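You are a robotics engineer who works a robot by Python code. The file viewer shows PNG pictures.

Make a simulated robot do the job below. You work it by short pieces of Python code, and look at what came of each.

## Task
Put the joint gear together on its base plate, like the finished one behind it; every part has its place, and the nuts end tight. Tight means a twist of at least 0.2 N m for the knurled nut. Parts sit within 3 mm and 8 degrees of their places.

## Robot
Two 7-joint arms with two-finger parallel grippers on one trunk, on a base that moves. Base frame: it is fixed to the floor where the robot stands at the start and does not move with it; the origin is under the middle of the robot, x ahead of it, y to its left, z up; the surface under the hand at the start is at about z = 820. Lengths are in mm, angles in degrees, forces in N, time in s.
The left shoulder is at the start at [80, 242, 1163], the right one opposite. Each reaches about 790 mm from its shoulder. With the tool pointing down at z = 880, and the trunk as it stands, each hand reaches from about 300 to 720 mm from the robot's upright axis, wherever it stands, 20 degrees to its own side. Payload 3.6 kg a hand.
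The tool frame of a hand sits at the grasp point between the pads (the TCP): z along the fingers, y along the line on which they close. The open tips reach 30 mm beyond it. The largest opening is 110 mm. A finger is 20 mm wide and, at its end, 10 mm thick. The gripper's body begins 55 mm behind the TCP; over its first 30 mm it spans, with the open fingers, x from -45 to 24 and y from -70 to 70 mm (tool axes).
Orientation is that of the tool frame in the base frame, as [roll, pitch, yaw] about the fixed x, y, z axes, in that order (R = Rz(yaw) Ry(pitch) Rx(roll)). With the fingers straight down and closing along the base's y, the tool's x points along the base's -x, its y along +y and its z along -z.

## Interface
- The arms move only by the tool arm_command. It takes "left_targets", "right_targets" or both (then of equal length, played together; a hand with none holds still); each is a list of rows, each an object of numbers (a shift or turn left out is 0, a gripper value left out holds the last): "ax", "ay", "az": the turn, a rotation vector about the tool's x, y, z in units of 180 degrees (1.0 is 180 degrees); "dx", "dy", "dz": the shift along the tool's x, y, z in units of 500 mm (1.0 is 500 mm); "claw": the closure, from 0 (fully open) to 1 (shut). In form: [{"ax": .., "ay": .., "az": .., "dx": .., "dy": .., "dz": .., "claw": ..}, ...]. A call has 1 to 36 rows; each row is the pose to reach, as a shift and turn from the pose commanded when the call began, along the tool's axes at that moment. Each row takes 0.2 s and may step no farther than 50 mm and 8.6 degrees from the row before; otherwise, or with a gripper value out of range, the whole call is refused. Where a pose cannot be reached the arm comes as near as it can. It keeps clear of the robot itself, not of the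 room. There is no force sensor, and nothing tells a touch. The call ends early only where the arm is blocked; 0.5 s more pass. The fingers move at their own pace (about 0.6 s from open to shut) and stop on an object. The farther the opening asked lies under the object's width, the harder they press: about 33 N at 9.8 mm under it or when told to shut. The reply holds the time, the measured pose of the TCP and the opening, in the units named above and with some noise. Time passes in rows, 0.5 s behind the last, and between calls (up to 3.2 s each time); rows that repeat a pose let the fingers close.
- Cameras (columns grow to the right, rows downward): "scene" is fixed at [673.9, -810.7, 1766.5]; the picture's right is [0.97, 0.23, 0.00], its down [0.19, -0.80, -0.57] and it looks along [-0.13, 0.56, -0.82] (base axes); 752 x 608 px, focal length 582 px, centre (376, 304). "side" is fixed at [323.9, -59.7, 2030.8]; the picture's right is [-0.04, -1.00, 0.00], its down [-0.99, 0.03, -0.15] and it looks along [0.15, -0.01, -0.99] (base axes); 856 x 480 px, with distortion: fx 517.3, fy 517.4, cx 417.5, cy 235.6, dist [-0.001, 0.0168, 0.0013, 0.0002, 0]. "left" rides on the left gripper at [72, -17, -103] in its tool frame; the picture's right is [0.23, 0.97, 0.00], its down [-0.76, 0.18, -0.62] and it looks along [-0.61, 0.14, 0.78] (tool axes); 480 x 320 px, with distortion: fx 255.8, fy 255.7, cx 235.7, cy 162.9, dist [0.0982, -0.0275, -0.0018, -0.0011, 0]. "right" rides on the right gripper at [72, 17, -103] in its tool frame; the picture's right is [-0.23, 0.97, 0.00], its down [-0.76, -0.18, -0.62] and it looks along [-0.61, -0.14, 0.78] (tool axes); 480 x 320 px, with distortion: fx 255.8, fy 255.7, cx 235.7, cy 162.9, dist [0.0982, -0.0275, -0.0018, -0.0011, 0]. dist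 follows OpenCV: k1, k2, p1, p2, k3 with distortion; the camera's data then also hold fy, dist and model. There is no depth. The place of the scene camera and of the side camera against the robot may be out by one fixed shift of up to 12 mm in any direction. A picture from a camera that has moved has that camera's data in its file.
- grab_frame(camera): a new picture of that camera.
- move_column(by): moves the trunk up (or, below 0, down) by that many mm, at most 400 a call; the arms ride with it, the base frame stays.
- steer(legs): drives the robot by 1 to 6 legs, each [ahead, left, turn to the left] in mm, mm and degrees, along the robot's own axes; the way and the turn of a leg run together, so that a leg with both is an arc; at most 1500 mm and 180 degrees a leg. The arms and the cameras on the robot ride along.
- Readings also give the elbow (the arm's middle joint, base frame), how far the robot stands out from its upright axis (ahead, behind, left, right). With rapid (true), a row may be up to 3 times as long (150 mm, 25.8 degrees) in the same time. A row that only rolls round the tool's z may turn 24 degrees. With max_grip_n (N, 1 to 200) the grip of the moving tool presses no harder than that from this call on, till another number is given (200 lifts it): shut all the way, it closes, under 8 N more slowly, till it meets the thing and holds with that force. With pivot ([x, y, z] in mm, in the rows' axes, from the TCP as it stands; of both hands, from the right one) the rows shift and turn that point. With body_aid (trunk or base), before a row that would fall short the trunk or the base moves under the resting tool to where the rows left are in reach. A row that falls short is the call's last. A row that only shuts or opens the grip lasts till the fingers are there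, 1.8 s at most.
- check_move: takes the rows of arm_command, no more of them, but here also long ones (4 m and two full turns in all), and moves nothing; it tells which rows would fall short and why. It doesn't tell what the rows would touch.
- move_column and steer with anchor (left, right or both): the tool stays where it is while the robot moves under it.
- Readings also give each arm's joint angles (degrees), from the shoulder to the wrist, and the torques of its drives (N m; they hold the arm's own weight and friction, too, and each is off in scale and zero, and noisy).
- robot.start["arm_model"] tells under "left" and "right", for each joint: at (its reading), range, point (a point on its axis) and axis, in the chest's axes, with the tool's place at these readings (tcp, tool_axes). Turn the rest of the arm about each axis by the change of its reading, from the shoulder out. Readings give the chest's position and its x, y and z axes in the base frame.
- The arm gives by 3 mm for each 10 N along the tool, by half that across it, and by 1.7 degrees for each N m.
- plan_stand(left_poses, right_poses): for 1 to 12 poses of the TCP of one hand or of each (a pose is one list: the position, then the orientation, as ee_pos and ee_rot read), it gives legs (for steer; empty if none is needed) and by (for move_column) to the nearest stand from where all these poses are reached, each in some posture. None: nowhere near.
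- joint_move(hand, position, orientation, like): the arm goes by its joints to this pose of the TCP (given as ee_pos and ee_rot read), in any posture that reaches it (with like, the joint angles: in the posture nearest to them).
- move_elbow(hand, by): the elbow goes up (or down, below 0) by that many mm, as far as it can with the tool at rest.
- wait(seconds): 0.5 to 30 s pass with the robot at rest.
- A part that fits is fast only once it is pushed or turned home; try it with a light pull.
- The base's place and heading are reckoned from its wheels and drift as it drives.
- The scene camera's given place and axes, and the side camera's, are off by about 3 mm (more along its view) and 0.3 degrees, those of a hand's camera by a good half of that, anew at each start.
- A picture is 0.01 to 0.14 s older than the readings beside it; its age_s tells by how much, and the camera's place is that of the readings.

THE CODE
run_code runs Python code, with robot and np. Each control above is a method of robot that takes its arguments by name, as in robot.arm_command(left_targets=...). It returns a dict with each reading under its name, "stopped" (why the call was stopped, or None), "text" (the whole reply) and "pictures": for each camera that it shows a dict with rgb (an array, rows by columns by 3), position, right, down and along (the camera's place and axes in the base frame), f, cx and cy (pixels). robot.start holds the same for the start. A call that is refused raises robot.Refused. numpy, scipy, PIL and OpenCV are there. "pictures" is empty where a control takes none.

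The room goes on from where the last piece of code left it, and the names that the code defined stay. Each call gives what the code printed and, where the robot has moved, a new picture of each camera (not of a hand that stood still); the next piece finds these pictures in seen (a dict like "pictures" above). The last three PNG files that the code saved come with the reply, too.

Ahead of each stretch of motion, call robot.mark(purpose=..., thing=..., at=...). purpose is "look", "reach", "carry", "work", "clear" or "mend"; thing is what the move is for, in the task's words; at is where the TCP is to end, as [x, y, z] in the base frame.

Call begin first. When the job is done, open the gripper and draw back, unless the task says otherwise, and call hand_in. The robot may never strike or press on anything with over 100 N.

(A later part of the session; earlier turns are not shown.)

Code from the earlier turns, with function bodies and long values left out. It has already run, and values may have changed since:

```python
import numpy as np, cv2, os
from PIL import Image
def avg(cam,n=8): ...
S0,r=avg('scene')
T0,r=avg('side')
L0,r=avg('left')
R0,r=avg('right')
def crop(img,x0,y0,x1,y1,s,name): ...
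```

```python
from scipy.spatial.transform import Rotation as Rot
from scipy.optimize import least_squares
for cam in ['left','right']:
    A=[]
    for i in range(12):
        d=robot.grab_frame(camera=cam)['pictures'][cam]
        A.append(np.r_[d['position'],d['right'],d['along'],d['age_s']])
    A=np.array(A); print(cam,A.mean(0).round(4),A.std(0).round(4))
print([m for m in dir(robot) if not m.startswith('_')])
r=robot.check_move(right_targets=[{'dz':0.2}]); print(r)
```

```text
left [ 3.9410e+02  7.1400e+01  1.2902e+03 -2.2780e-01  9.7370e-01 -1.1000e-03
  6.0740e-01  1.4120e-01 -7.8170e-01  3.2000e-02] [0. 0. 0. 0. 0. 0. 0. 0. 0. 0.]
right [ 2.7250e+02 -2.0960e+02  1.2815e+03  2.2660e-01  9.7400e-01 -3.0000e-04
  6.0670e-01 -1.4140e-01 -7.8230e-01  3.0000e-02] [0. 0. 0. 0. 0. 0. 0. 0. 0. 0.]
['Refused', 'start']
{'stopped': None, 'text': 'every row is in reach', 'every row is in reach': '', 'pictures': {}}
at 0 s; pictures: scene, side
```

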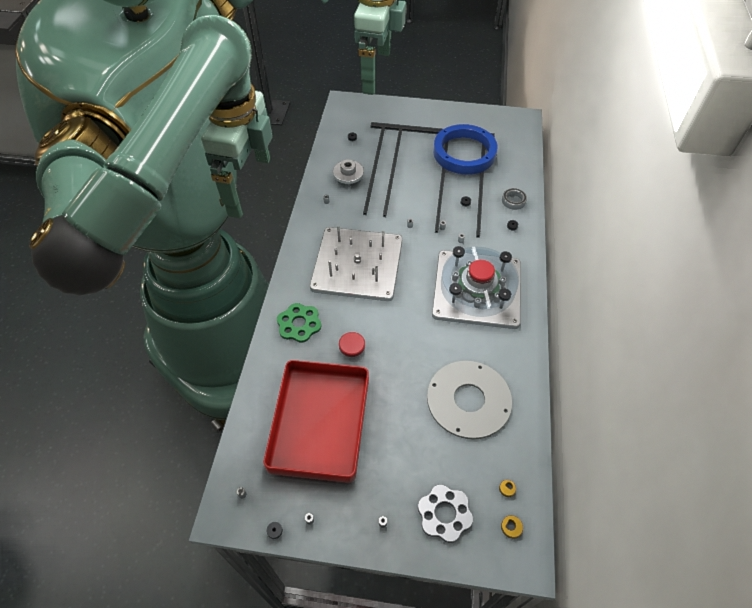

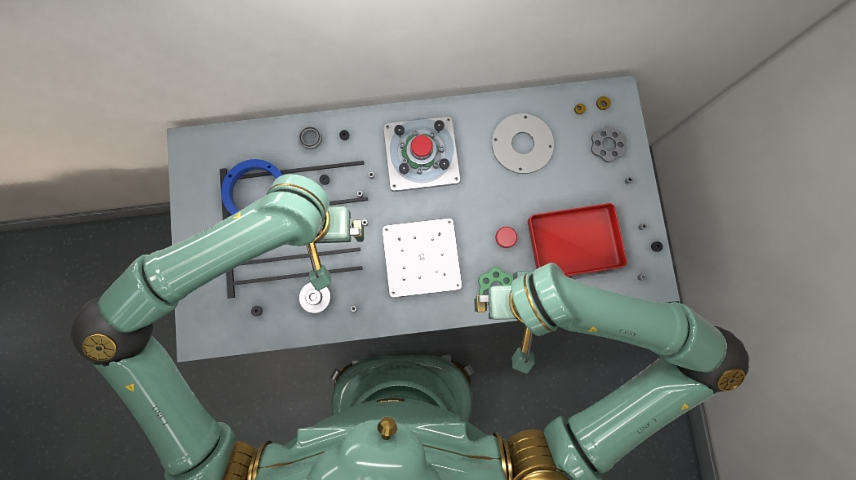

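```python
lib = r'''
import numpy as np, cv2
from PIL import Image, ImageDraw
from scipy.spatial.transform import Rotation as Rot
from scipy.optimize import least_squares
from scipy import ndimage as ndi
np.set_printoptions(suppress=True,precision=2,linewidth=170)
class Cam:
    def __init__(s,d,pos=None,R=None):
        s.d=d; s.rgb=d['rgb']; s.f32=d.get('f32',d['rgb'].astype(np.float32))
        s.p=np.array(d['position'],float) if pos is None else np.array(pos,float)
        if R is None:
            R=np.array([d['right'],d['down'],d['along']],float).T
            U,_,Vt=np.linalg.svd(R); R=U@Vt
        s.R=R
        s.fx=d['f']; s.fy=d.get('fy',d['f']); s.cx=d['cx']; s.cy=d['cy']
        s.k=np.array(d.get('dist',np.zeros(5)),float)
    def adj(s,dp,dr):
        return Cam(s.d,s.p+dp,s.R@Rot.from_rotvec(np.radians(dr)).as_matrix())
    def _dist(s,x,y):
        k1,k2,p1,p2,k3=s.k; r2=x*x+y*y; g=1+k1*r2+k2*r2*r2+k3*r2**3
        return x*g+2*p1*x*y+p2*(r2+2*x*x), y*g+p1*(r2+2*y*y)+2*p2*x*y
    def proj(s,X):
        c=(np.asarray(X,float)-s.p)@s.R
        x,y=s._dist(c[...,0]/c[...,2],c[...,1]/c[...,2])
        return np.stack([x*s.fx+s.cx,y*s.fy+s.cy],-1)
    def ray(s,uv):
        uv=np.asarray(uv,float); xd=(uv[...,0]-s.cx)/s.fx; yd=(uv[...,1]-s.cy)/s.fy
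        x,y=xd.copy(),yd.copy()
        for i in range(15):
            a,b=s._dist(x,y); x=x+(xd-a); y=y+(yd-b)
        v=np.stack([x,y,np.ones_like(x)],-1)@s.R.T
        return v/np.linalg.norm(v,axis=-1,keepdims=True)
    def onz(s,uv,z):
        v=s.ray(uv); t=(z-s.p[2])/v[...,2]
        return s.p+v*t[...,None]
def tri(obs):
    A=np.zeros((3,3)); b=np.zeros(3)
    for c,uv in obs:
        v=c.ray(uv); M=np.eye(3)-np.outer(v,v); A+=M; b+=M@c.p
    X=np.linalg.solve(A,b)
    return X,[np.round(c.proj(X)-uv,2) for c,uv in obs]
def unz(X,Y,x0,y0,s): return np.array([x0+(X+.5)/s-.5,y0+(Y+.5)/s-.5])
def gray(c): return c.f32.mean(-1)
def darkspot(c,uv,r=3):
    g=gray(c); uv=np.array(uv,float)
    for it in range(5):
        x0,y0=np.round(uv).astype(int); R=int(r+2)
        ys,xs=np.mgrid[y0-R:y0+R+1,x0-R:x0+R+1]; w=g[ys,xs]; d=np.hypot(xs-uv[0],ys-uv[1])
        bg=np.median(w[(d>r)&(d<=r+1.5)]); W=np.clip(bg-w,0,None)*np.clip(r+.5-d,0,1)
        uv=np.array([(W*xs).sum(),(W*ys).sum()])/W.sum()
    return uv
def ortho(c,cx,cy,z,half,s):
    n=int(2*half*s); a=(np.arange(n)+.5)/s-half
    X=np.stack(np.broadcast_arrays(cx-a[:,None],cy-a[None,:],z),-1)
    uv=c.proj(X).astype(np.float32)
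    return np.clip(cv2.remap(c.f32.astype(np.float32),uv[...,0],uv[...,1],cv2.INTER_CUBIC),0,255).astype(np.uint8)
def circ(c,r,z,n=72,a0=0,a1=360):
    t=np.radians(np.linspace(a0,a1,n)); return np.stack([c[0]+r*np.cos(t),c[1]+r*np.sin(t),np.full(n,float(z))],-1)
def view(c,box,s,name=None,curves=(),pts=(),gam=1.0):
    x0,y0,x1,y1=[int(round(b)) for b in box]; H,W=c.rgb.shape[:2]
    x0=max(x0,0);y0=max(y0,0);x1=min(x1,W);y1=min(y1,H)
    im=cv2.resize(c.f32[y0:y1,x0:x1].astype(np.float32),None,fx=s,fy=s,interpolation=cv2.INTER_CUBIC)
    im=(np.clip(im/255,0,1)**gam*255).astype(np.uint8).copy()
    T=lambda uv:(np.asarray(uv)-[x0,y0]+.5)*s-.5
    cols=[(255,0,0),(0,255,255),(255,255,0),(255,0,255),(0,255,0)]
    for i,cv in enumerate(curves):
        col=cols[i%5]
        if isinstance(cv,tuple): cv,col=cv
        uv=T(c.proj(cv) if np.shape(cv)[-1]==3 else cv)
        for q in uv: cv2.circle(im,(int(round(q[0]*16)),int(round(q[1]*16))),14,col,-1,cv2.LINE_AA,4)
    for q in pts:
        q=T(c.proj(q) if len(q)==3 else q); cv2.drawMarker(im,(int(round(q[0])),int(round(q[1]))),(255,0,0),cv2.MARKER_CROSS,9,1)
    if name: Image.fromarray(im).save(name); print(name,'origin',x0,y0,'scale',s)
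    return im
def around(c,X,r):
    u=c.proj(X); return (u[0]-r,u[1]-r,u[0]+r,u[1]+r)
def tile(ims,name,cols=None):
    cols=cols or len(ims); h=max(i.shape[0] for i in ims); w=max(i.shape[1] for i in ims)
    rows=-(-len(ims)//cols); o=np.zeros((rows*h,cols*w,3),np.uint8)
    for k,i in enumerate(ims): o[k//cols*h:k//cols*h+i.shape[0],k%cols*w:k%cols*w+i.shape[1]]=i
    Image.fromarray(o).save(name)
'''
open('lib.py','w').write(lib); exec(lib)
cS,cT,cL,cR=Cam(S0),Cam(T0),Cam(L0),Cam(R0)
obs={}
def add(n,cam,uv,r=None):
    c={'S':cS,'T':cT,'L':cL,'R':cR}[cam]
    obs.setdefault(n,{})[cam]=darkspot(c,uv,r) if r else np.array(uv,float)
# work plate holes: nl near-left, fl far-left, nr near-right, fr far-right
for n,p in dict(nl=(318,166),fl=(1070,247),nr=(166,765),fr=(967,858)).items(): add('w'+n,'S',unz(*p,300,215,11),2.5)
for n,p in dict(nl=(187,188),fl=(905,266),nr=(131,765),fr=(898,857)).items(): add('m'+n,'S',unz(*p,425,235,10),2.5)
for n,p in dict(fl=(882,598),fr=(1197,560),nl=(917,913),nr=(1239,876)).items(): add('w'+n,'T',unz(*p,210,110,5),2.2)
for n,p in dict(fl=(888,84),fr=(1192,48),nl=(921,379),nr=(1231,343)).items(): add('m'+n,'T',unz(*p,210,110,5),2.2)
for n,p in dict(wnl=(1016,36),wnr=(515,217),wfr=(586,606),wfl=(994,488),mnr=(557,813)).items(): add(n,'R',unz(*p,180,0,5),3.2)
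for n,p in dict(wfr=(75,110),wfl=(466,183),mnr=(62,351),mnl=(402,401),mfl=(413,646)).items(): add(n,'L',unz(*p,60,0,4),3.2)
for n,p in dict(c0=(1080,108),c1=(897,180),c2=(992,359),c3=(1183,282)).items(): add(n,'S',unz(*p,210,340,4),2.8)
for n,p in dict(c0=(153,357),c1=(302,534),c2=(481,397),c3=(333,222)).items(): add(n,'T',unz(*p,470,80,6),2.2)
for n,p in dict(c0=(377,987),c1=(236,899),c2=(121,999)).items(): add(n,'R',unz(*p,180,0,5),2.2)
for n,p in dict(b0=(724,157),b1=(918,159),b2=(934,290),b3=(735,286)).items(): add(n,'S',unz(*p,300,100,5),2)
for n,p in dict(b1=(100,329),b2=(296,284)).items(): add(n,'T',unz(*p,210,110,5),2)
for n,p in dict(b0=(1179,472),b2=(944,628),b3=(979,470)).items(): add(n,'L',unz(*p,60,0,4),2.5)
C0={'S':cS,'T':cT,'L':cL,'R':cR}
for n,o in obs.items():
    X,e=tri([(C0[k],uv) for k,uv in o.items()]); print(n,list(o),X,e)
```

```text
wnl ['S', 'T', 'R'] [382.4   -8.95 832.47] [array([0.01, 1.04]), array([ 1.76, -1.58]), array([ 5.23, -4.18])]
wfl ['S', 'T', 'R', 'L'] [529.6    2.56 834.18] [array([0.14, 0.86]), array([ 1.88, -1.28]), array([ 4.  , -1.68]), array([ 0.07, -0.76])]
wnr ['S', 'T', 'R'] [ 394.45 -157.61  837.8 ] [array([-0.46,  0.24]), array([ 1.63, -1.61]), array([ 2.67, -2.68])]
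wfr ['S', 'T', 'R', 'L'] [ 541.71 -144.42  835.4 ] [array([-0.04,  0.52]), array([ 1.41, -1.02]), array([ 2.63, -1.28]), array([-0.86, -0.75])]
mnl ['S', 'T', 'L'] [632.43 -16.72 835.59] [array([-0.23, -0.41]), array([ 1.04, -0.58]), array([ 1.18, -0.25])]
mfl ['S', 'T', 'L'] [779.58  -4.41 835.7 ] [array([-0.65, -0.1 ]), array([ 0.93, -0.51]), array([1.04, 0.19])]
mnr ['S', 'T', 'R', 'L'] [ 645.25 -165.52  835.4 ] [array([-0.36,  0.66]), array([ 1.26, -0.75]), array([ 2.27, -0.63]), array([-0.63, -0.35])]
mfr ['S', 'T'] [ 792.53 -150.07  832.67] [array([-0.05,  0.01]), array([-0.01, -0.04])]
c0 ['S', 'T', 'R'] [ 740.11 -265.63  834.3 ] [array([-0.07, -0.83]), array([ 1.62, -1.04]), array([ 0.85, -1.21])]
c1 ['S', 'T', 'R'] [ 664.58 -319.86  830.86] [array([-0.57, -0.03]), array([ 1.1 , -0.61]), array([ 1.09, -0.47])]
c2 ['S', 'T', 'R'] [ 718.69 -394.84  830.53] [array([-0.62, -0.05]), array([ 0.83, -0.51]), array([ 0.79, -0.31])]
c3 ['S', 'T'] [ 795.17 -338.99  827.15] [array([-0.26,  0.06]), array([-0.06, -0.18])]
b0 ['S', 'L'] [574.24 338.8  860.54] [array([ 0.01, -0.01]), array([-0.  , -0.01])]
b1 ['S', 'T'] [664.83 370.6  850.89] [array([-0.01,  0.  ]), array([-0.  , -0.01])]
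b2 ['S', 'T', 'L'] [684.03 272.98 856.37] [array([ 0.11, -0.13]), array([ 1.67, -0.75]), array([ 1.97, -0.36])]
b3 ['S', 'L'] [593.58 249.49 859.73] [array([-0.14,  0.11]), array([0.06, 0.2 ])]
at 0 s; pictures: none, as the robot has not moved
```

```python
names=list(obs)
X0=np.array([tri([(C0[k],uv) for k,uv in obs[n].items()])[0] for n in names])
def unpack(p):
    sh=p[:3]; cams={}
    for i,k in enumerate('STLR'):
        q=p[3+6*i:9+6*i]; cams[k]=C0[k].adj(q[:3]+(sh if k in 'ST' else 0),q[3:])
    return cams,p[27:].reshape(-1,3)
def res(p):
    cams,X=unpack(p); r=[p[:3]/7]
    for i,k in enumerate('STLR'):
        q=p[3+6*i:9+6*i]; r+= [q[:3]/(4 if k in 'ST' else 1.3), q[3:]/(.25 if k in 'ST' else .17)]
    for n,x in zip(names,X):
        for k,uv in obs[n].items(): r.append((cams[k].proj(x)-uv)/.3)
    for g in ['wm','c','b']:
        z=np.array([x[2] for n,x in zip(names,X) if n[0] in g]); r.append((z-z.mean())/.2)
    return np.concatenate(r)
s=least_squares(res,np.r_[np.zeros(27),X0.ravel()],loss='soft_l1')
CC,X=unpack(s.x); print(s.x[:3],s.x[3:27].reshape(4,6),s.cost)
PT=dict(zip(names,X))
for n in names: print(n,PT[n],[np.round(CC[k].proj(PT[n])-uv,1) for k,uv in obs[n].items()])
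for a,b in [('wnl','wfl'),('wfl','wfr'),('wfr','wnr'),('wnr','wnl'),('mnl','mfl'),('mfl','mfr'),('c0','c2'),('c1','c3'),('b0','b2'),('b1','b3')]:
    d=PT[b]-PT[a]; print(a,b,np.linalg.norm(d).round(1),np.degrees(np.arctan2(d[1],d[0])).round(1))
```

```text
[ 5.11 -7.07 -3.86] [[ 0.85 -1.71  1.15  0.09 -0.03 -0.02]
 [ 0.52 -0.05 -2.65  0.06 -0.04 -0.03]
 [ 0.66 -0.33 -0.73  0.01 -0.01 -0.2 ]
 [-0.89  0.54  0.93  0.14  0.04  0.14]] 13.683473578233107
wnl [385.64 -11.66 829.01] [array([-0.1, -0.1]), array([ 0.2, -0. ]), array([0.1, 0. ])]
wfl [533.27   0.6  829.02] [array([0., 0.]), array([0.1, 0. ]), array([ 0.1, -0. ]), array([-0.1,  0. ])]
wnr [ 398.13 -159.66  829.05] [array([-0. ,  0.1]), array([-0.3, -0.1]), array([-0.1, -0.1])]
wfr [ 545.94 -147.3   829.03] [array([0., 0.]), array([0. , 0.1]), array([0., 0.]), array([-0.,  0.])]
mnl [637.84 -20.71 829.03] [array([ 0. , -0.1]), array([0.1, 0.1]), array([0.1, 0. ])]
mfl [785.96  -7.98 829.05] [array([-0.3,  0.2]), array([-0.1, -0.2]), array([0.1, 0. ])]
mnr [ 650.45 -168.52  829.04] [array([-0.1,  0.2]), array([-0.,  0.]), array([0.1, 0.2]), array([ 0. , -0.1])]
mfr [ 798.07 -156.03  829.03] [array([ 0.1, -0. ]), array([0. , 0.1])]
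c0 [ 746.62 -268.58  822.49] [array([ 0.2, -0.1]), array([-0., -0.]), array([-0.4, -2.1])]
c1 [ 670.7  -323.72  822.47] [array([ 0., -0.]), array([-0.,  0.]), array([-0.,  0.])]
c2 [ 725.14 -399.38  822.46] [array([-0., -0.]), array([ 0., -0.]), array([-0. ,  0.1])]
c3 [ 801.11 -344.81  822.47] [array([0., 0.]), array([-0.,  0.])]
b0 [578.   343.25 850.48] [array([ 0. , -0.1]), array([-0.1, -0.1])]
b1 [669.67 362.4  850.48] [array([0., 0.]), array([0., 0.])]
b2 [688.96 270.74 850.5 ] [array([ 0.1, -0. ]), array([-0., -0.]), array([-0. , -0.2])]
b3 [597.62 251.86 850.47] [array([-0.1,  0. ]), array([-0. ,  0.1])]
wnl wfl 148.1 4.7
wfl wfr 148.4 -85.1
wfr wnr 148.3 -175.2
wnr wnl 148.5 94.8
mnl mfl 148.7 4.9
mfl mfr 148.5 -85.3
c0 c2 132.6 -99.3
c1 c3 132.1 -9.2
b0 b2 132.6 -33.2
b1 b3 131.9 -123.1
at 0 s; pictures: none, as the robot has not moved
```

```python
cS,cT,cL,cR=[CC[k] for k in 'STLR']
WC=np.mean([PT['w'+k] for k in ['nl','fl','nr','fr']],0); MC=np.mean([PT['m'+k] for k in ['nl','fl','nr','fr']],0)
print(WC,MC)
ZP=829.0
pinb=[(561,320),(776,343),(886,485),(806,650),(588,705),(407,605),(398,432)]
pint=[(557,258),(777,288),(886,432),(805,590),(588,648),(402,547),(392,378)]
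for b,t in zip(pinb+[(433,288),(911,343),(842,725),(343,670)],pint+[(422,138),(913,190),(843,572),(324,510)]):
    B=cS.onz(unz(*b,300,215,11),ZP); d=B-WC
    u=unz(*t,300,215,11); zs=np.arange(ZP,ZP+70,.2); e=[np.linalg.norm(cS.proj([B[0],B[1],z])-u) for z in zs]
    print(B,np.hypot(*d[:2]).round(1),np.degrees(np.arctan2(d[1],d[0])).round(1),'h',(zs[np.argmin(e)]-ZP).round(1))
def grid(im,half,s,step=10):
    im=im.copy(); n=im.shape[0]
    for a in np.arange(-int(half//step)*step,half,step):
        q=int(round((a+half)*s)); col=(255,0,0) if a==0 else (255,255,0)
        for b in np.arange(-int(half//step)*step,half,step):
            cv2.circle(im,(q,int(round((b+half)*s))),1,(255,0,0) if (a==0 or b==0) else (0,0,255),-1)
    return im
tile([grid(ortho(c,MC[0],MC[1],z,90,4),90,4) for c,z in [(cT,847),(cS,847)]],'a.png')
g=cS.onz([299,322],828); print('green',g); q=cS.onz([445.5,513],828); print('grey',q)
k1=cS.onz([511.5,526],828); k2=cS.onz([507.3,487.3],828); print(k1,k2)
tile([grid(ortho(c,p[0],p[1],828,55,5),55,5) for c,p in [(cS,g),(cR,g),(cS,q),(cT,q)]],'b.png',2)
tile([grid(ortho(c,p[0],p[1],828,25,10),25,10,5) for c,p in [(cS,k1),(cT,k1),(cS,k2),(cT,k2)]],'c.png',2)
```

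```text
[465.75 -79.5  829.03] [718.08 -88.31 829.04]
[441.93 -39.74 829.  ] 46.3 120.9 h 17.8
[483.57 -35.99 829.  ] 47.0 67.7 h 15.8
[512.01 -65.52 829.  ] 48.3 16.8 h 15.4
[ 506.43 -107.4   829.  ] 49.3 -34.4 h 17.8
[ 470.33 -129.03  829.  ] 49.7 -84.7 h 17.0
[ 431.67 -113.97  829.  ] 48.5 -134.7 h 17.2
[418.87 -73.93 829.  ] 47.2 173.2 h 15.8
[415.8  -37.48 829.  ] 65.3 139.9 h 42.4
[508.79 -30.09 829.  ] 65.5 48.9 h 43.4
[ 516.9 -122.9  829. ] 67.1 -40.3 h 44.8
[ 424.22 -131.44  829.  ] 66.5 -128.6 h 46.6
green [ 395.3  -253.75  828.  ]
grey [ 727.23 -544.22  828.  ]
[ 829.93 -540.38  828.  ] [ 817.51 -481.67  828.  ]
at 0 s; pictures: a.png, b.png, c.png
```

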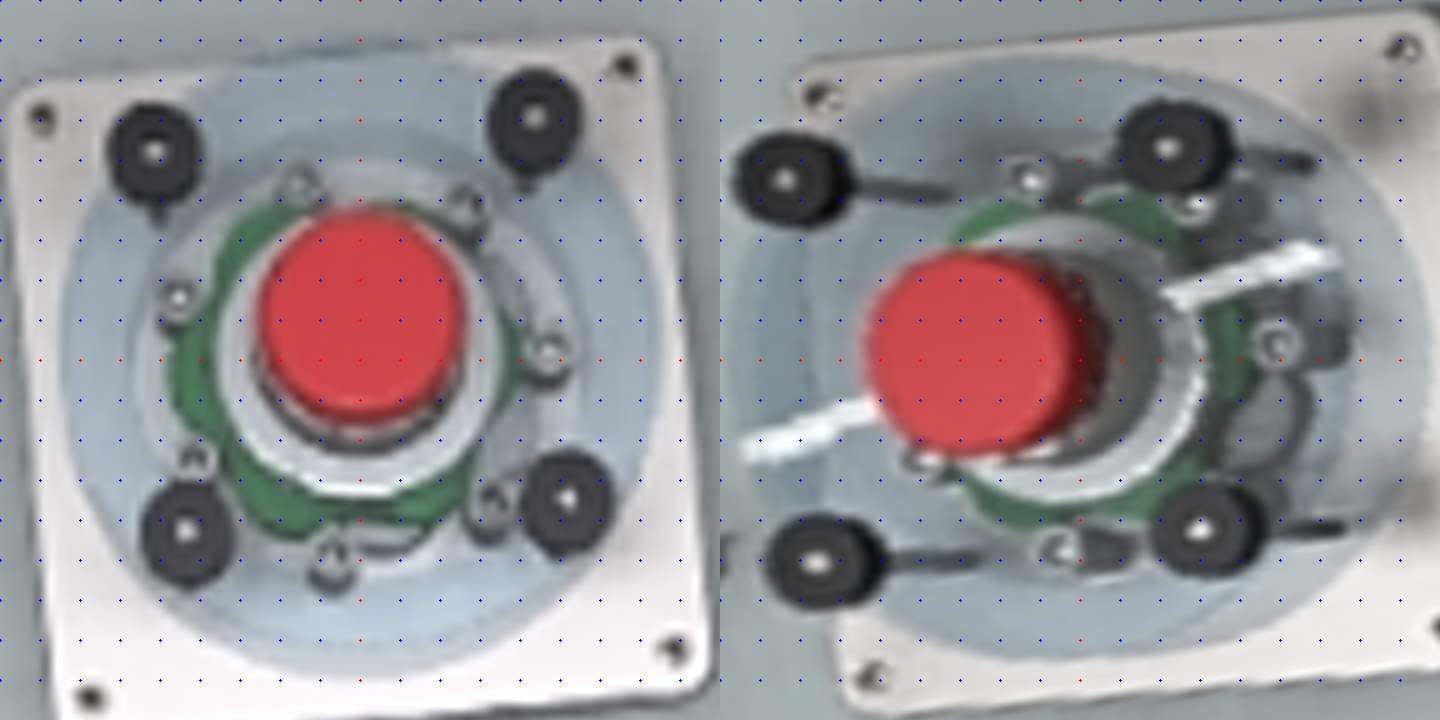

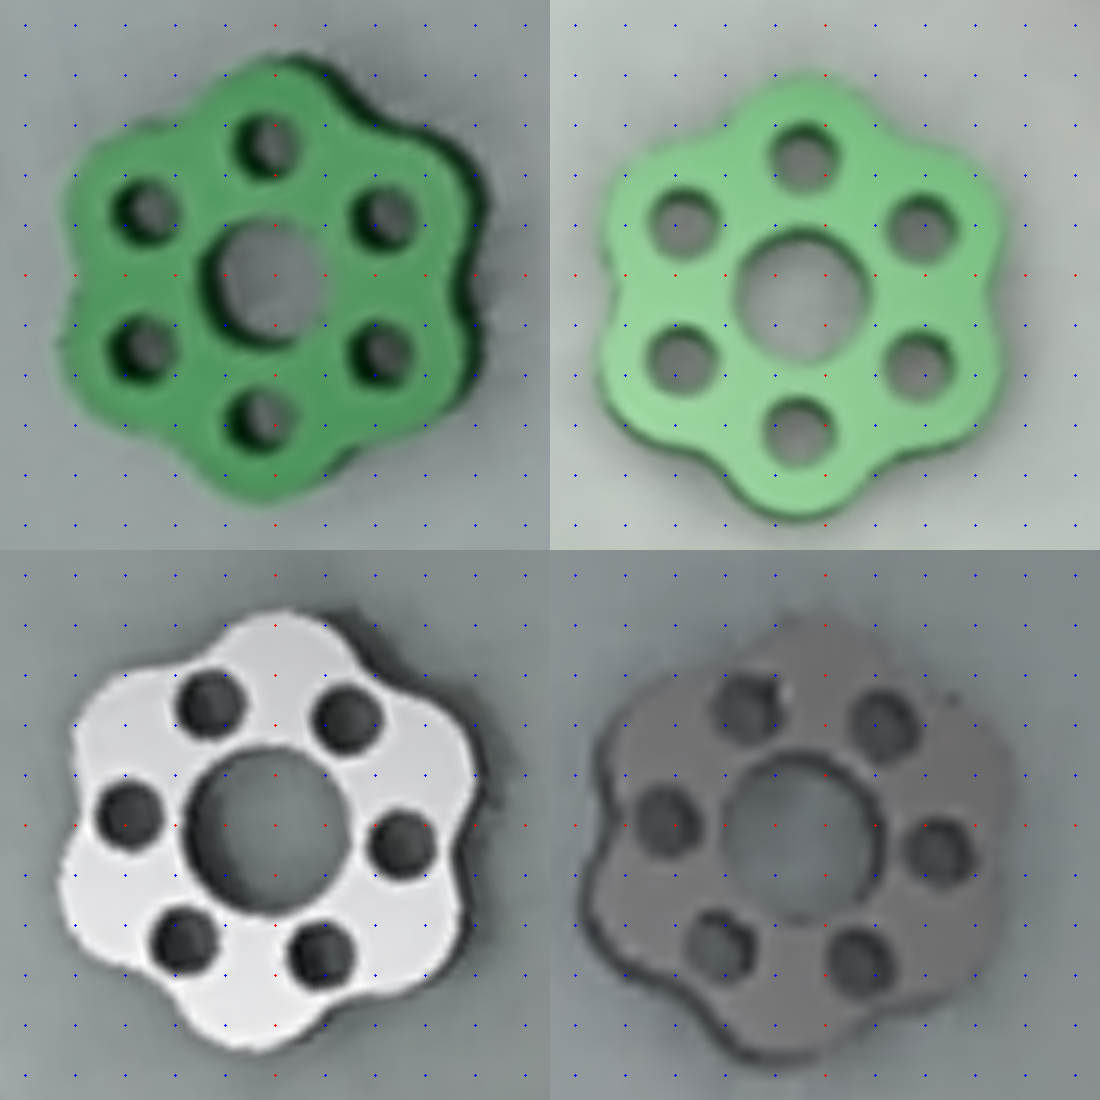

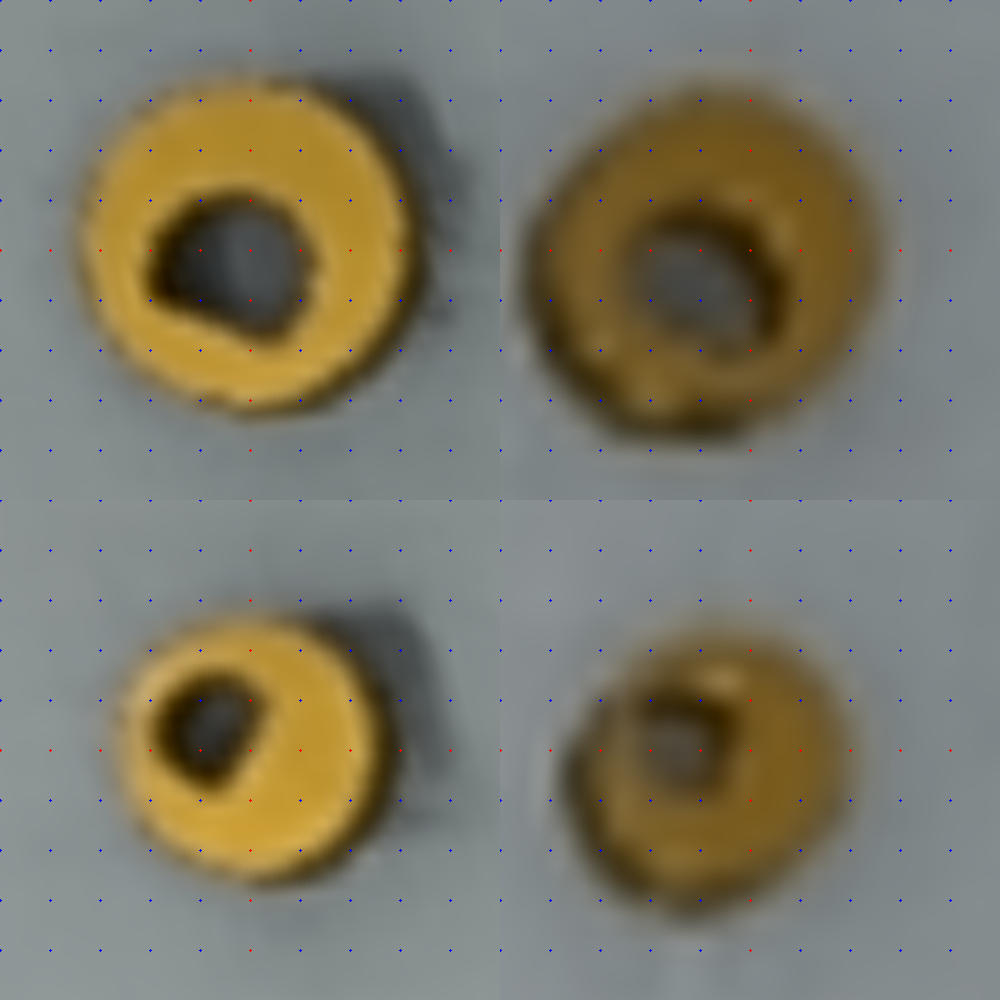

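```python
def T2(n,s_uv,t_uv,l_uv=None,r_uv=None):
    o=[(cS,s_uv),(cT,t_uv)]
    if l_uv is not None:o.append((cL,l_uv))
    if r_uv is not None:o.append((cR,r_uv))
    X,e=tri(o); print(n,X,e); PT[n]=X; return X
b=lambda X,Y:unz(X,Y,300,100,5); c_=lambda X,Y:unz(X,Y,210,340,4); tb=lambda X,Y:unz(X,Y,210,110,5); ta=lambda X,Y:unz(X,Y,470,80,6); l_=lambda X,Y:unz(X,Y,60,0,4)
T2('rolA',b(132,483),tb(717,993))
T2('rolB',b(551,604),tb(774,561),l_(579,262))
T2('rolC',b(715,612),tb(748,417),l_(579,413))
T2('rolD',b(808,678),tb(806,322),l_(510,481))
T2('rolE',c_(691,722),ta(959,597))
T2('rolF',c_(396,710),ta(1045,877))
T2('rolG',unz(170,180,225,475,11),ta(1040,1181))
T2('nutA',b(261,178),tb(231,1004))
T2('nutB',b(830,500),tb(572,347),l_(730,515))
T2('nutC',b(1064,619),tb(671,122),l_(601,659))
T2('nutD',c_(256,759),ta(1124,998))
T2('flange',b(240,322),tb(516,935))
T2('bearing',b(1073,483),tb(501,137),l_(741,679))
T2('cap',np.array([351.3,342.6]),ta(219,942),None,unz(242,591,180,0,5))
m=lambda X,Y:unz(X,Y,425,235,10); mt=lambda X,Y:unz(X,Y,375,105,11)
T2('mcap',m(570,345),mt(513,442))
T2('mn0',m(339,160),mt(319,694));T2('mn1',m(809,214),mt(269,271));T2('mn2',m(799,587),mt(706,220));T2('mn3',m(308,531),mt(762,643))
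T2('mr0',m(531,652),mt(734,482));T2('mr1',m(779,443),mt(436,305));T2('mr2',m(307,390),mt(492,722))
for n,s_uv,t_uv in [('tnl',(331,91),(178,361)),('tfl',(542,109),(167,128)),('tfr',(555,598),(634,75))]: T2(n,np.array(s_uv,float),np.array(t_uv,float))
print(cS.onz([190,540],820))
for nm,h,p in [('cam','right',[830,-540,850]),('disc','right',[727,-544,850]),('cover','right',[736,-334,850]),('rolE','right',[640,-570,850]),('bear','left',[770,180,850]),('ring','left',[633,307,870]),('flange','left',[380,155,880])]:
    r=robot.plan_stand(**{h+'_poses':[p+[180,0,180]]}); print(nm,r['text'])
```

```text
rolA [353.18  80.58 832.51] [array([-0.24,  0.04]), array([-0.1 , -0.21])]
rolB [551.73  50.81 832.91] [array([ 0.1, -0. ]), array([-0.07,  0.1 ]), array([-0.12, -0.02])]
rolC [621.29  61.67 833.03] [array([-0.23,  0.15]), array([-0.01,  0.08]), array([0.08, 0.39])]
rolD [666.35  33.56 832.3 ] [array([-0.13,  0.19]), array([-0.07,  0.27]), array([-0.  ,  0.47])]
rolE [ 633.38 -578.78  833.42] [array([-0.08,  0.02]), array([-0.02, -0.05])]
rolF [ 520.59 -600.74  833.92] [array([-0.31,  0.07]), array([-0.12, -0.18])]
rolG [ 402.59 -586.67  834.15] [array([-0.15,  0.03]), array([-0.06, -0.09])]
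nutA [355.62 303.4  827.83] [array([-0.02,  0.  ]), array([-0.01, -0.02])]
nutB [660.26 145.73 828.45] [array([-0.13,  0.  ]), array([-0.16, -0.22]), array([-0.12, -0.15])]
nutC [770.02  96.81 829.08] [array([ 0.1 , -0.13]), array([-0.01, -0.09]), array([-0.06, -0.21])]
nutD [ 472.65 -629.17  828.11] [array([-0.11,  0.02]), array([-0.04, -0.06])]
flange [381.56 167.14 857.69] [array([-0.24,  0.05]), array([-0.1 , -0.22])]
bearing [765.17 178.95 830.47] [array([-0.22,  0.06]), array([-0.17, -0.22]), array([-0.09, -0.04])]
cap [ 505.59 -278.51  832.65] [array([-0.08,  0.06]), array([-0.07,  0.02]), array([0. , 0.1])]
mcap [718.48 -88.04 880.97] [array([ 0.1 , -0.03]), array([0.03, 0.08])]
mn0 [667.74 -45.65 873.76] [array([ 0., -0.]), array([0., 0.])]
mn1 [760.68 -37.87 873.3 ] [array([ 0.03, -0.01]), array([0.01, 0.03])]
mn2 [ 768.35 -130.74  874.06] [array([ 0.1 , -0.03]), array([0.03, 0.08])]
mn3 [ 675.66 -138.62  873.66] [array([-0.03,  0.01]), array([-0.01, -0.02])]
mr0 [ 721.38 -135.71  844.25] [array([-0.42,  0.11]), array([-0.12, -0.33])]
mr1 [763.22 -72.96 843.81] [array([-0.19,  0.05]), array([-0.05, -0.16])]
mr2 [669.48 -81.74 844.5 ] [array([-0.3 ,  0.08]), array([-0.1 , -0.25])]
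tnl [249.29 483.93 813.27] [array([-0.49,  0.1 ]), array([-0.24, -0.54])]
tfl [806.13 530.49 816.07] [array([-0.41,  0.17]), array([-0.19, -0.43])]
tfr [ 904.05 -624.34  814.06] [array([-0.27,  0.04]), array([-0.05, -0.15])]
[ 350.6  -671.78  820.  ]
cam legs: [[225.0, -300.0, 0.0], [0.0, 0.0, 15.0]]
by: 0.0
disc legs: [[225.0, -150.0, 0.0]]
by: 0.0
cover legs: [[225.0, -75.0, 0.0]]
by: 0.0
rolE legs: [[150.0, -150.0, 0.0]]
by: 0.0
bear legs: [[225.0, -75.0, 0.0]]
by: 0.0
ring legs: []
by: -200.0
flange legs: []
by: 0.0
at 0 s; pictures: scene, side
```

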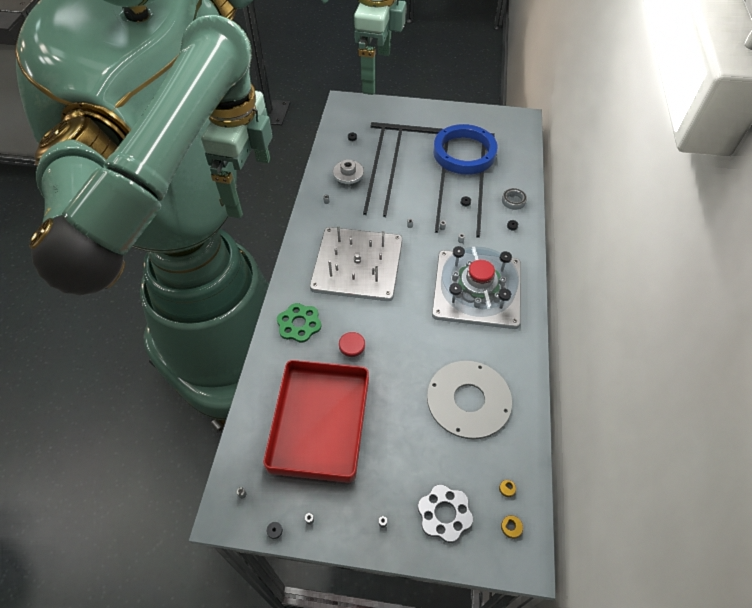

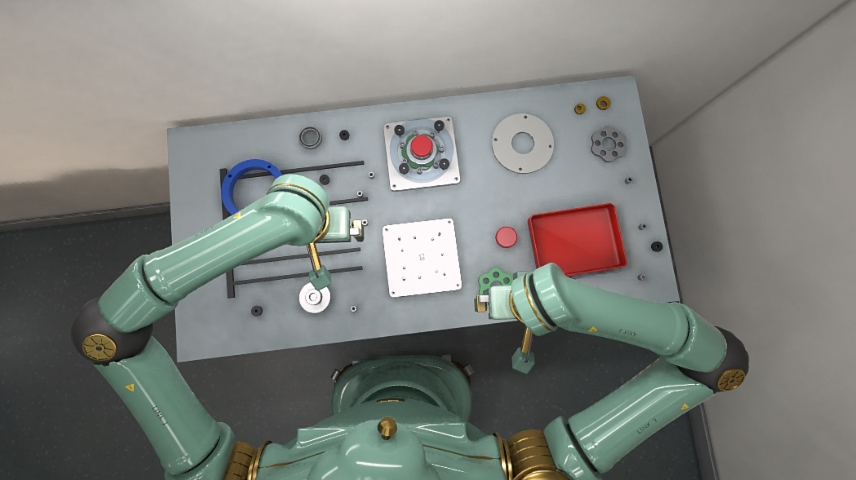

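```python
view(cS,(0,0,340,460),2.6,'a.png',gam=.6)
view(cS,(150,500,600,608),3,'b.png',gam=.5)
view(cT,(250,300,720,480),3,'c.png',gam=.6)
lib2=r'''
class Arm:
    def __init__(s,m):
        s.at=np.array(m['at']); s.rng=np.array(m['range']); s.pt=np.array(m['point']); s.ax=np.array(m['axis']); s.ax/=np.linalg.norm(s.ax,axis=1)[:,None]
        s.tcp=np.array(m['tcp']); U,_,Vt=np.linalg.svd(np.array(m['tool_axes']).T); s.R0=U@Vt
    def fk(s,q,full=False):
        R=np.eye(3); t=np.zeros(3); P=[];A=[]
        for i in range(7):
            P.append(R@s.pt[i]+t); A.append(R@s.ax[i])
            a=s.ax[i]; th=np.radians(q[i]-s.at[i]); K=np.array([[0,-a[2],a[1]],[a[2],0,-a[0]],[-a[1],a[0],0]])
            Ri=np.eye(3)+np.sin(th)*K+(1-np.cos(th))*K@K
            t=t+R@(s.pt[i]-Ri@s.pt[i]); R=R@Ri
        p=R@s.tcp+t; Rt=R@s.R0
        return (p,Rt,np.array(P),np.array(A)) if full else (p,Rt)
    def ik(s,p,R,q0,it=60):
        q=np.array(q0,float)
        for k in range(it):
            pp,RR,P,A=s.fk(q,True)
            e=np.r_[(p-pp)/200,Rot.from_matrix(R@RR.T).as_rotvec()]
            if np.abs(e).max()<5e-4: break
            J=np.vstack([np.cross(A,pp-P).T/200,A.T])
            W=np.ones(7)
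            for rep in range(2):
                Jw=J*W; dq=np.degrees(W*(Jw.T@np.linalg.solve(Jw@Jw.T+1e-3*np.eye(6),e)))
                bad=((q+dq<s.rng[:,0]+2)&(dq<0))|((q+dq>s.rng[:,1]-2)&(dq>0))
                if not bad.any(): break
                W[bad]=0.05
            dq*=min(1,15/np.abs(dq).max()); q=np.clip(q+dq,s.rng[:,0]+1,s.rng[:,1]-1)
        return q,np.linalg.norm(e[:3])*200,np.degrees(np.linalg.norm(e[3:]))
def Rdown(yaw): return Rot.from_euler('xyz',[180,0,yaw],degrees=True).as_matrix()
def RE(e): return Rot.from_euler('xyz',e,degrees=True).as_matrix()
'''
open('lib2.py','w').write(lib2); exec(lib2)
ARM={h:Arm(robot.start['arm_model'][h]) for h in ['left','right']}
for h in ARM:
    a=ARM[h]; p,R,P,A=a.fk(np.zeros(7),True); print(h,P,A,p,R,sep='\n')
for by in [0]:
  for x in [600,640,680,720,760,800]:
    r=robot.plan_stand(right_poses=[[x,-242,850,180,0,180]]); print(x,r['text'].replace('\n',' '))
```

```text
a.png origin 0 0 scale 2.6
b.png origin 150 500 scale 3
c.png origin 250 300 scale 3
left
[[  19.3   173.8     0.2 ]
 [  19.3   241.8     0.19]
 [  19.28  241.75  -93.43]
 [  48.51  241.77 -311.8 ]
 [  19.43  241.7  -403.99]
 [  19.59  241.61 -599.79]
 [  19.61  241.61 -654.76]]
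[[ 0.   -1.    0.  ]
 [ 1.    0.    0.  ]
 [-0.    0.    1.  ]
 [ 0.   -1.    0.  ]
 [-0.    0.    1.  ]
 [-0.   -0.87  0.5 ]
 [-0.    0.    1.  ]]
[  19.76  241.49 -789.77]
[[-1. -0.  0.]
 [-0.  1. -0.]
 [-0. -0. -1.]]
right
[[  19.3  -173.6     0.2 ]
 [  19.29 -241.6     0.21]
 [  19.36 -241.63  -93.45]
 [  48.72 -241.62 -311.82]
 [  19.69 -241.67 -403.96]
 [  19.9  -241.72 -599.83]
 [  19.99 -241.76 -654.79]]
[[ 0.   -1.    0.  ]
 [-1.   -0.   -0.  ]
 [ 0.   -0.   -1.  ]
 [ 0.   -1.    0.  ]
 [ 0.   -0.   -1.  ]
 [ 0.   -0.87 -0.5 ]
 [ 0.   -0.   -1.  ]]
[  20.09 -241.8  -789.78]
[[-1. -0.  0.]
 [-0.  1. -0.]
 [-0. -0. -1.]]
600 legs: [] by: -100.0
640 legs: [] by: -200.0
680 legs: [[150.0, 0.0, 0.0]] by: 0.0
720 legs: [[75.0, 0.0, 0.0], [0.0, 0.0, 15.0]] by: -100.0
760 legs: [[225.0, -75.0, 0.0]] by: 0.0
800 legs: [[150.0, 0.0, 0.0], [0.0, 0.0, 30.0]] by: 0.0
at 0 s; pictures: scene, side, a.png, b.png, c.png
```

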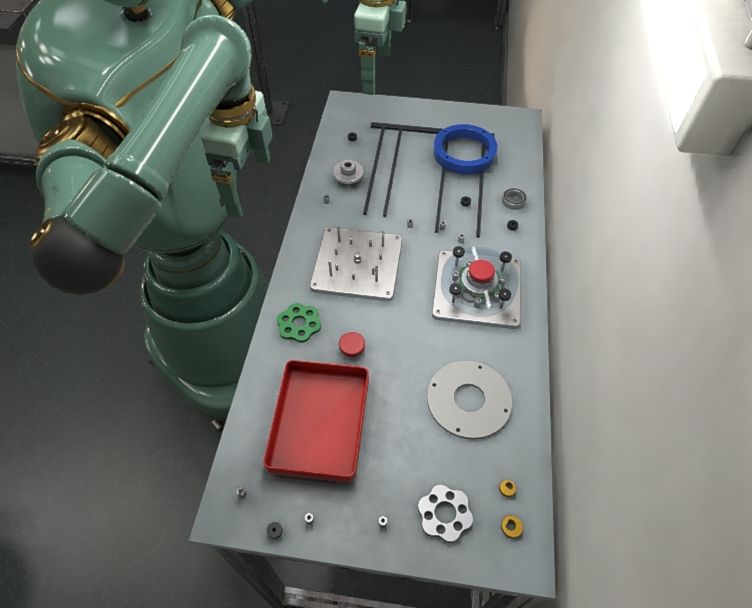

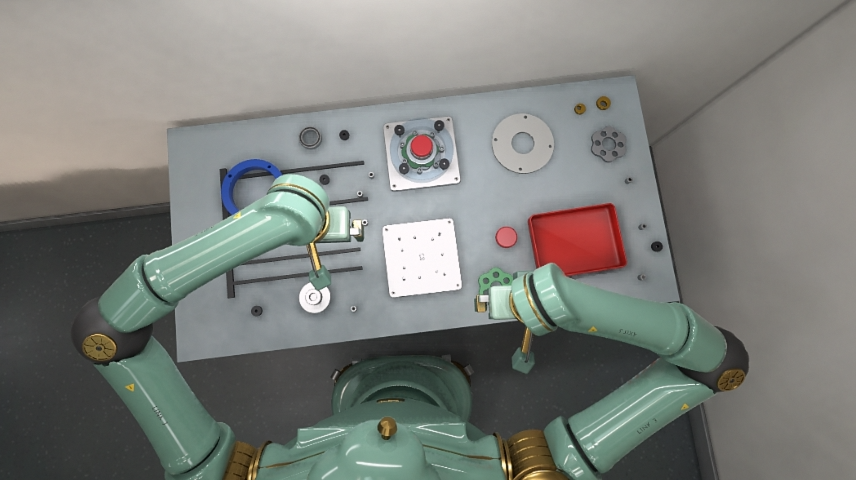

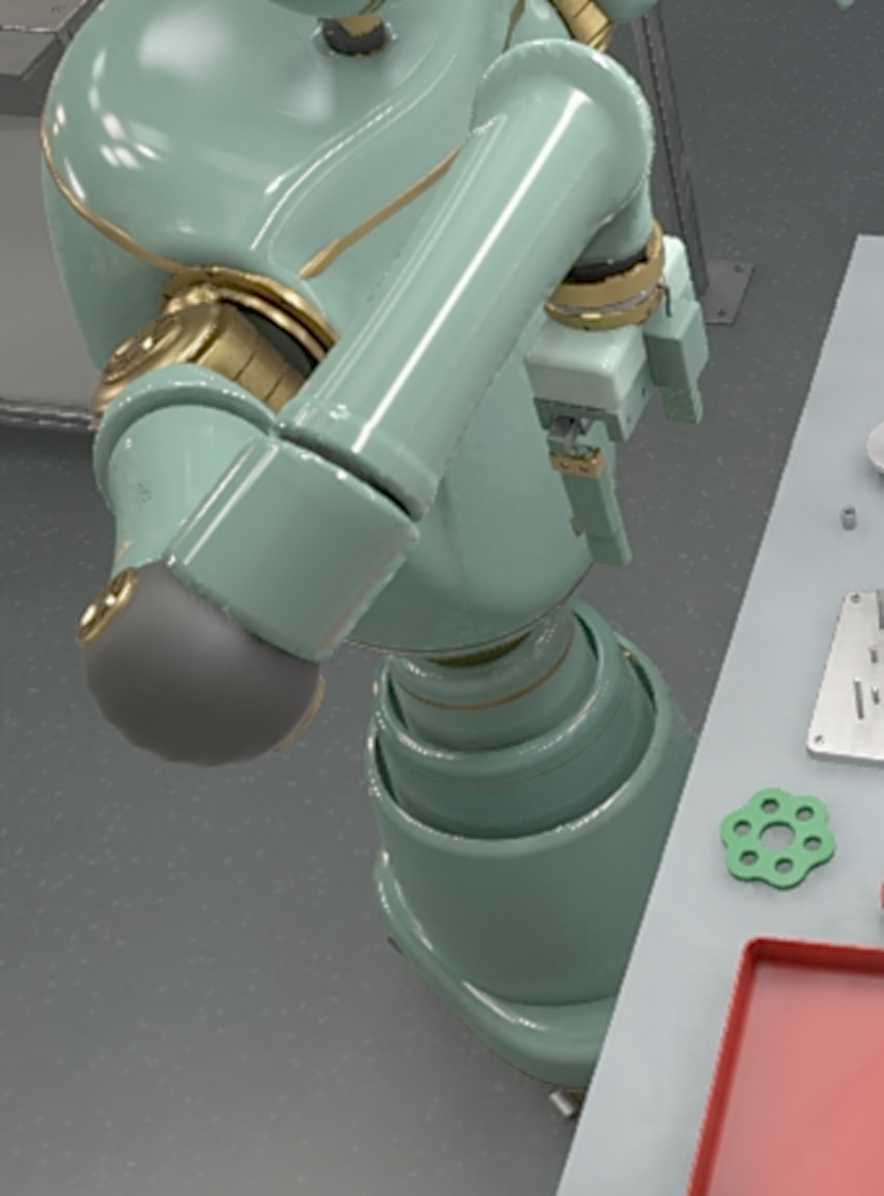

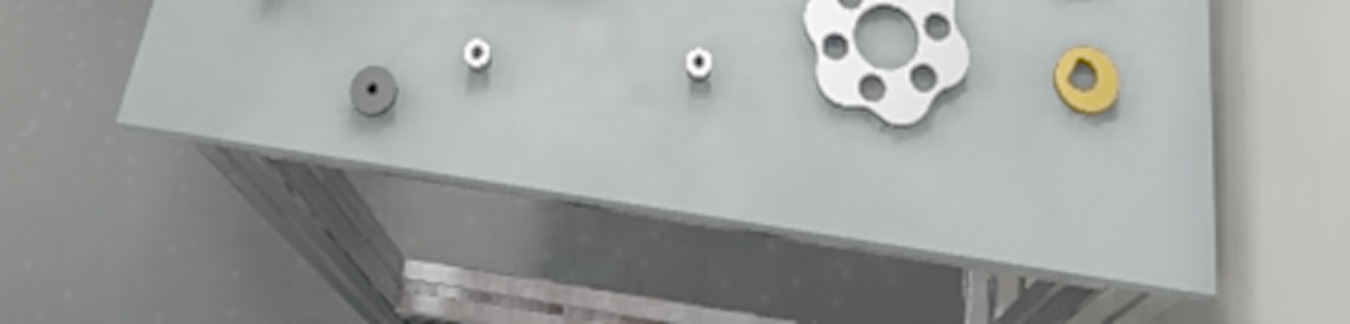

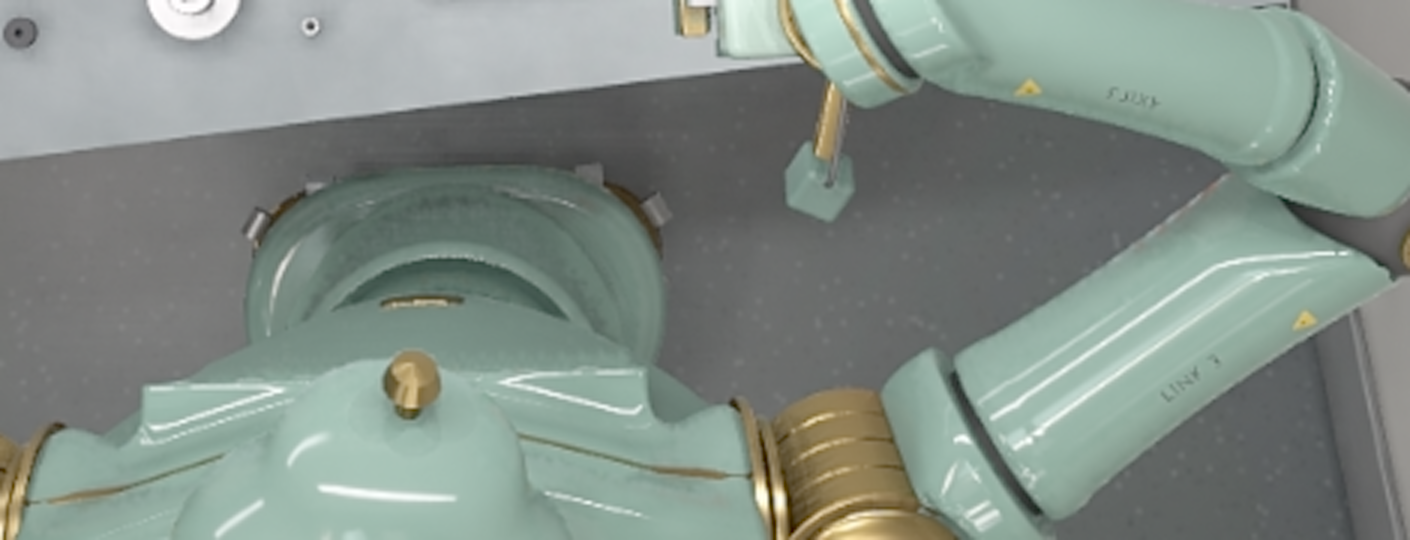

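```python
st=robot.start
def chestT(st): 
    return np.array(st['chest position'],float), np.array(st['chest axes'],float).T
cp,cRm=chestT(st)
for h in ARM:
    p,R=ARM[h].fk(st[h+'_joint angles']); print(h,cp+cRm@p,st[h+'_ee_pos'])
# belly points in the scene picture: intersect the silhouette with plane y=0
for uv in [(592/2.6,560/2.6),(575/2.6,595/2.6),(520/2.6,635/2.6),(600/2.6,640/2.6),(655/2.6,700/2.6),(690/2.6,740/2.6)]:
    v=cS.ray(np.array(uv)); print(uv,[cS.p+v*(y-cS.p[1])/v[1] for y in (0,60)])
for z in [700,800,900,1000,1100]: print(z,cT.onz([250+420/3,300+293/3],z))
for z in [0,150,300]: print('base front',cT.onz([250+440/3,300+166/3],z))
print('wall R',cS.onz([190,540],820),cT.onz([712,440],0),cT.onz([660,170],0),'wall back',cT.onz([100,215],0),cS.onz([503,50],0))
last=None
for x in range(540,700,10):
    r=robot.plan_stand(right_poses=[[x,-242,850,180,0,180]]); t=r['text'].replace('\n',' ')
    if t!=last: print(x,t)
    last=t
rng=np.random.default_rng(0)
def ikbest(h,p,R,cp,cRm,n=12,q0=None):
    a=ARM[h]; out=[]
    for i in range(n):
        q=np.array(q0) if (i==0 and q0 is not None) else rng.uniform(a.rng[:,0],a.rng[:,1])
        q,e,er=a.ik(cRm.T@(p-cp),cRm.T@R,q)
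        if e<1 and er<.5: out.append(q)
    return out
for x in range(560,700,20): print(x,len(ikbest('right',np.array([x,-242,850.]),Rdown(180),cp,cRm)))
```

```text
left [ 466.04   88.8  1189.19] [466.8, 89.0, 1186.9]
right [ 343.06 -226.19 1180.21] [343.4, -227.2, 1180.0]
(227.69230769230768, 215.3846153846154) [array([144.06,   0.  , 803.26]), array([104.83,  60.  , 732.93])]
(221.15384615384616, 228.84615384615384) [array([116.39,   0.  , 751.73]), array([ 75.13,  60.  , 677.63])]
(200.0, 244.23076923076923) [array([ 44.01,   0.  , 678.22]), array([ -2.55,  60.  , 598.74])]
(230.76923076923077, 246.15384615384613) [array([127.53,   0.  , 693.06]), array([ 87.09,  60.  , 614.67])]
(251.9230769230769, 269.2307692307692) [array([167.19,   0.  , 615.04]), array([129.65,  60.  , 530.93])]
(265.38461538461536, 284.6153846153846) [array([193.67,   0.  , 558.75]), array([158.07,  60.  , 470.53])]
700 [133.62   8.69 700.  ]
800 [148.41   2.99 800.  ]
900 [163.21  -2.72 900.  ]
1000 [ 178.     -8.42 1000.  ]
1100 [ 192.79  -14.12 1100.  ]
base front [184.91  19.07   0.  ]
base front [195.63  12.71 150.  ]
base front [206.34   6.34 300.  ]
wall R [ 350.6  -671.78  820.  ] [ -159.57 -1142.95     0.  ] [  879.31 -1063.9      0.  ] wall back [ 772.15 1183.83   -0.  ] [ 679.64 2156.53    0.  ]
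540 legs: [] by: 0.0
560 legs: [] by: -100.0
610 legs: [[75.0, 0.0, 0.0]] by: 0.0
630 legs: [] by: -200.0
650 legs: [[75.0, 0.0, 0.0]] by: -100.0
680 legs: [[150.0, 0.0, 0.0]] by: 0.0
560 6
580 6
600 5
620 5
640 9
660 7
680 0
at 0 s; pictures: scene, side
```

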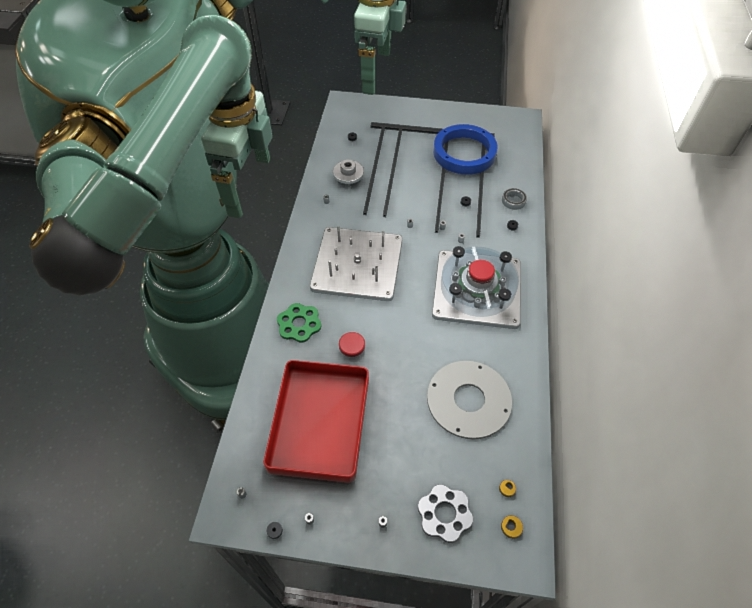

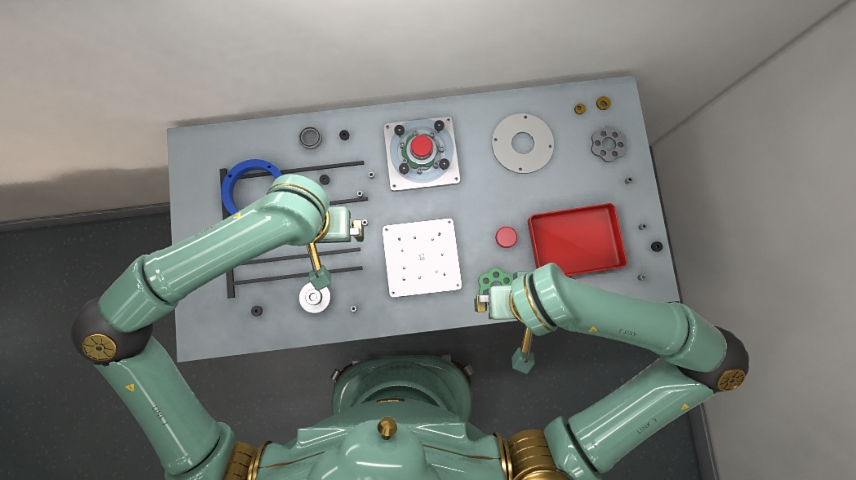

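```python
def rows_from(p0,R0,poses):
    out=[]
    for q in poses:
        p,R=q[0],q[1]; d=R0.T@(np.array(p,float)-p0)/500; a=Rot.from_matrix(R0.T@R).as_rotvec()/np.pi
        row=dict(dx=float(d[0]),dy=float(d[1]),dz=float(d[2]),ax=float(a[0]),ay=float(a[1]),az=float(a[2]))
        if len(q)>2 and q[2] is not None: row['claw']=float(q[2])
        out.append(row)
    return out
p0=np.array(st['right_ee_pos']);R0_=RE(st['right_ee_rot'])
for x in [560,600,640,660,680,700,720,740,760,780,820]:
    r=robot.check_move(right_targets=rows_from(p0,R0_,[([x,-242,850],Rdown(180))])); print(x,r['text'])
```

```text
560 every row is in reach
600 every row is in reach
640 right hand would fall short: row 1 (row 1: joint 7 at its end (1 is at the shoulder); short by 28.0 mm and 0.0 degrees; another posture of the arm reaches the last pose; with body_aid the robot looks for a place from which the rows are in reach)
660 right hand would fall short: row 1 (row 1: joint 7 at its end (1 is at the shoulder); short by 56.0 mm and 0.0 degrees; another posture of the arm reaches the last pose; with body_aid the robot looks for a place from which the rows are in reach)
680 right hand would fall short: row 1 (row 1: joint 7 at its end (1 is at the shoulder); short by 85.0 mm and 0.0 degrees; the last pose is in reach with the trunk moved by -150.0 mm; with body_aid the robot looks for a place from which the rows are in reach)
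700 right hand would fall short: row 1 (row 1: joint 7 at its end (1 is at the shoulder); short by 112.0 mm and 0.0 degrees; the last pose is in reach with the trunk moved by -150.0 mm; with body_aid the robot looks for a place from which the rows are in reach)
720 right hand would fall short: row 1 (row 1: joint 7 at its end (1 is at the shoulder); short by 138.0 mm and 0.0 degrees; the last pose is in reach with the trunk moved by -100.0 mm; with body_aid the robot looks for a place from which the rows are in reach)
740 right hand would fall short: row 1 (row 1: joint 7 at its end (1 is at the shoulder); short by 166.0 mm and 0.0 degrees; the last pose is in reach with the trunk moved by -150.0 mm; with body_aid the robot looks for a place from which the rows are in reach)
760 right hand would fall short: row 1 (row 1: joint 7 at its end (1 is at the shoulder); short by 192.0 mm and 0.0 degrees; the last pose is in reach with the trunk moved by -200.0 mm; with body_aid the robot looks for a place from which the rows are in reach)
780 right hand would fall short: row 1 (row 1: joint 7 at its end (1 is at the shoulder); short by 219.0 mm and 0.0 degrees; no clear posture reaches the last pose from here; it does with the base 100.0 mm ahead and 0.0 to the left and the trunk moved by -150.0; with body_aid the robot looks for a place from which the rows are in reach)
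820 right hand would fall short: row 1 (row 1: joint 7 at its end (1 is at the shoulder); short by 269.0 mm and 0.0 degrees; no clear posture reaches the last pose from here; it does with the base 200.0 mm ahead and 0.0 to the left; with body_aid the robot looks for a place from which the rows are in reach)
at 0 s; pictures: scene, side
```

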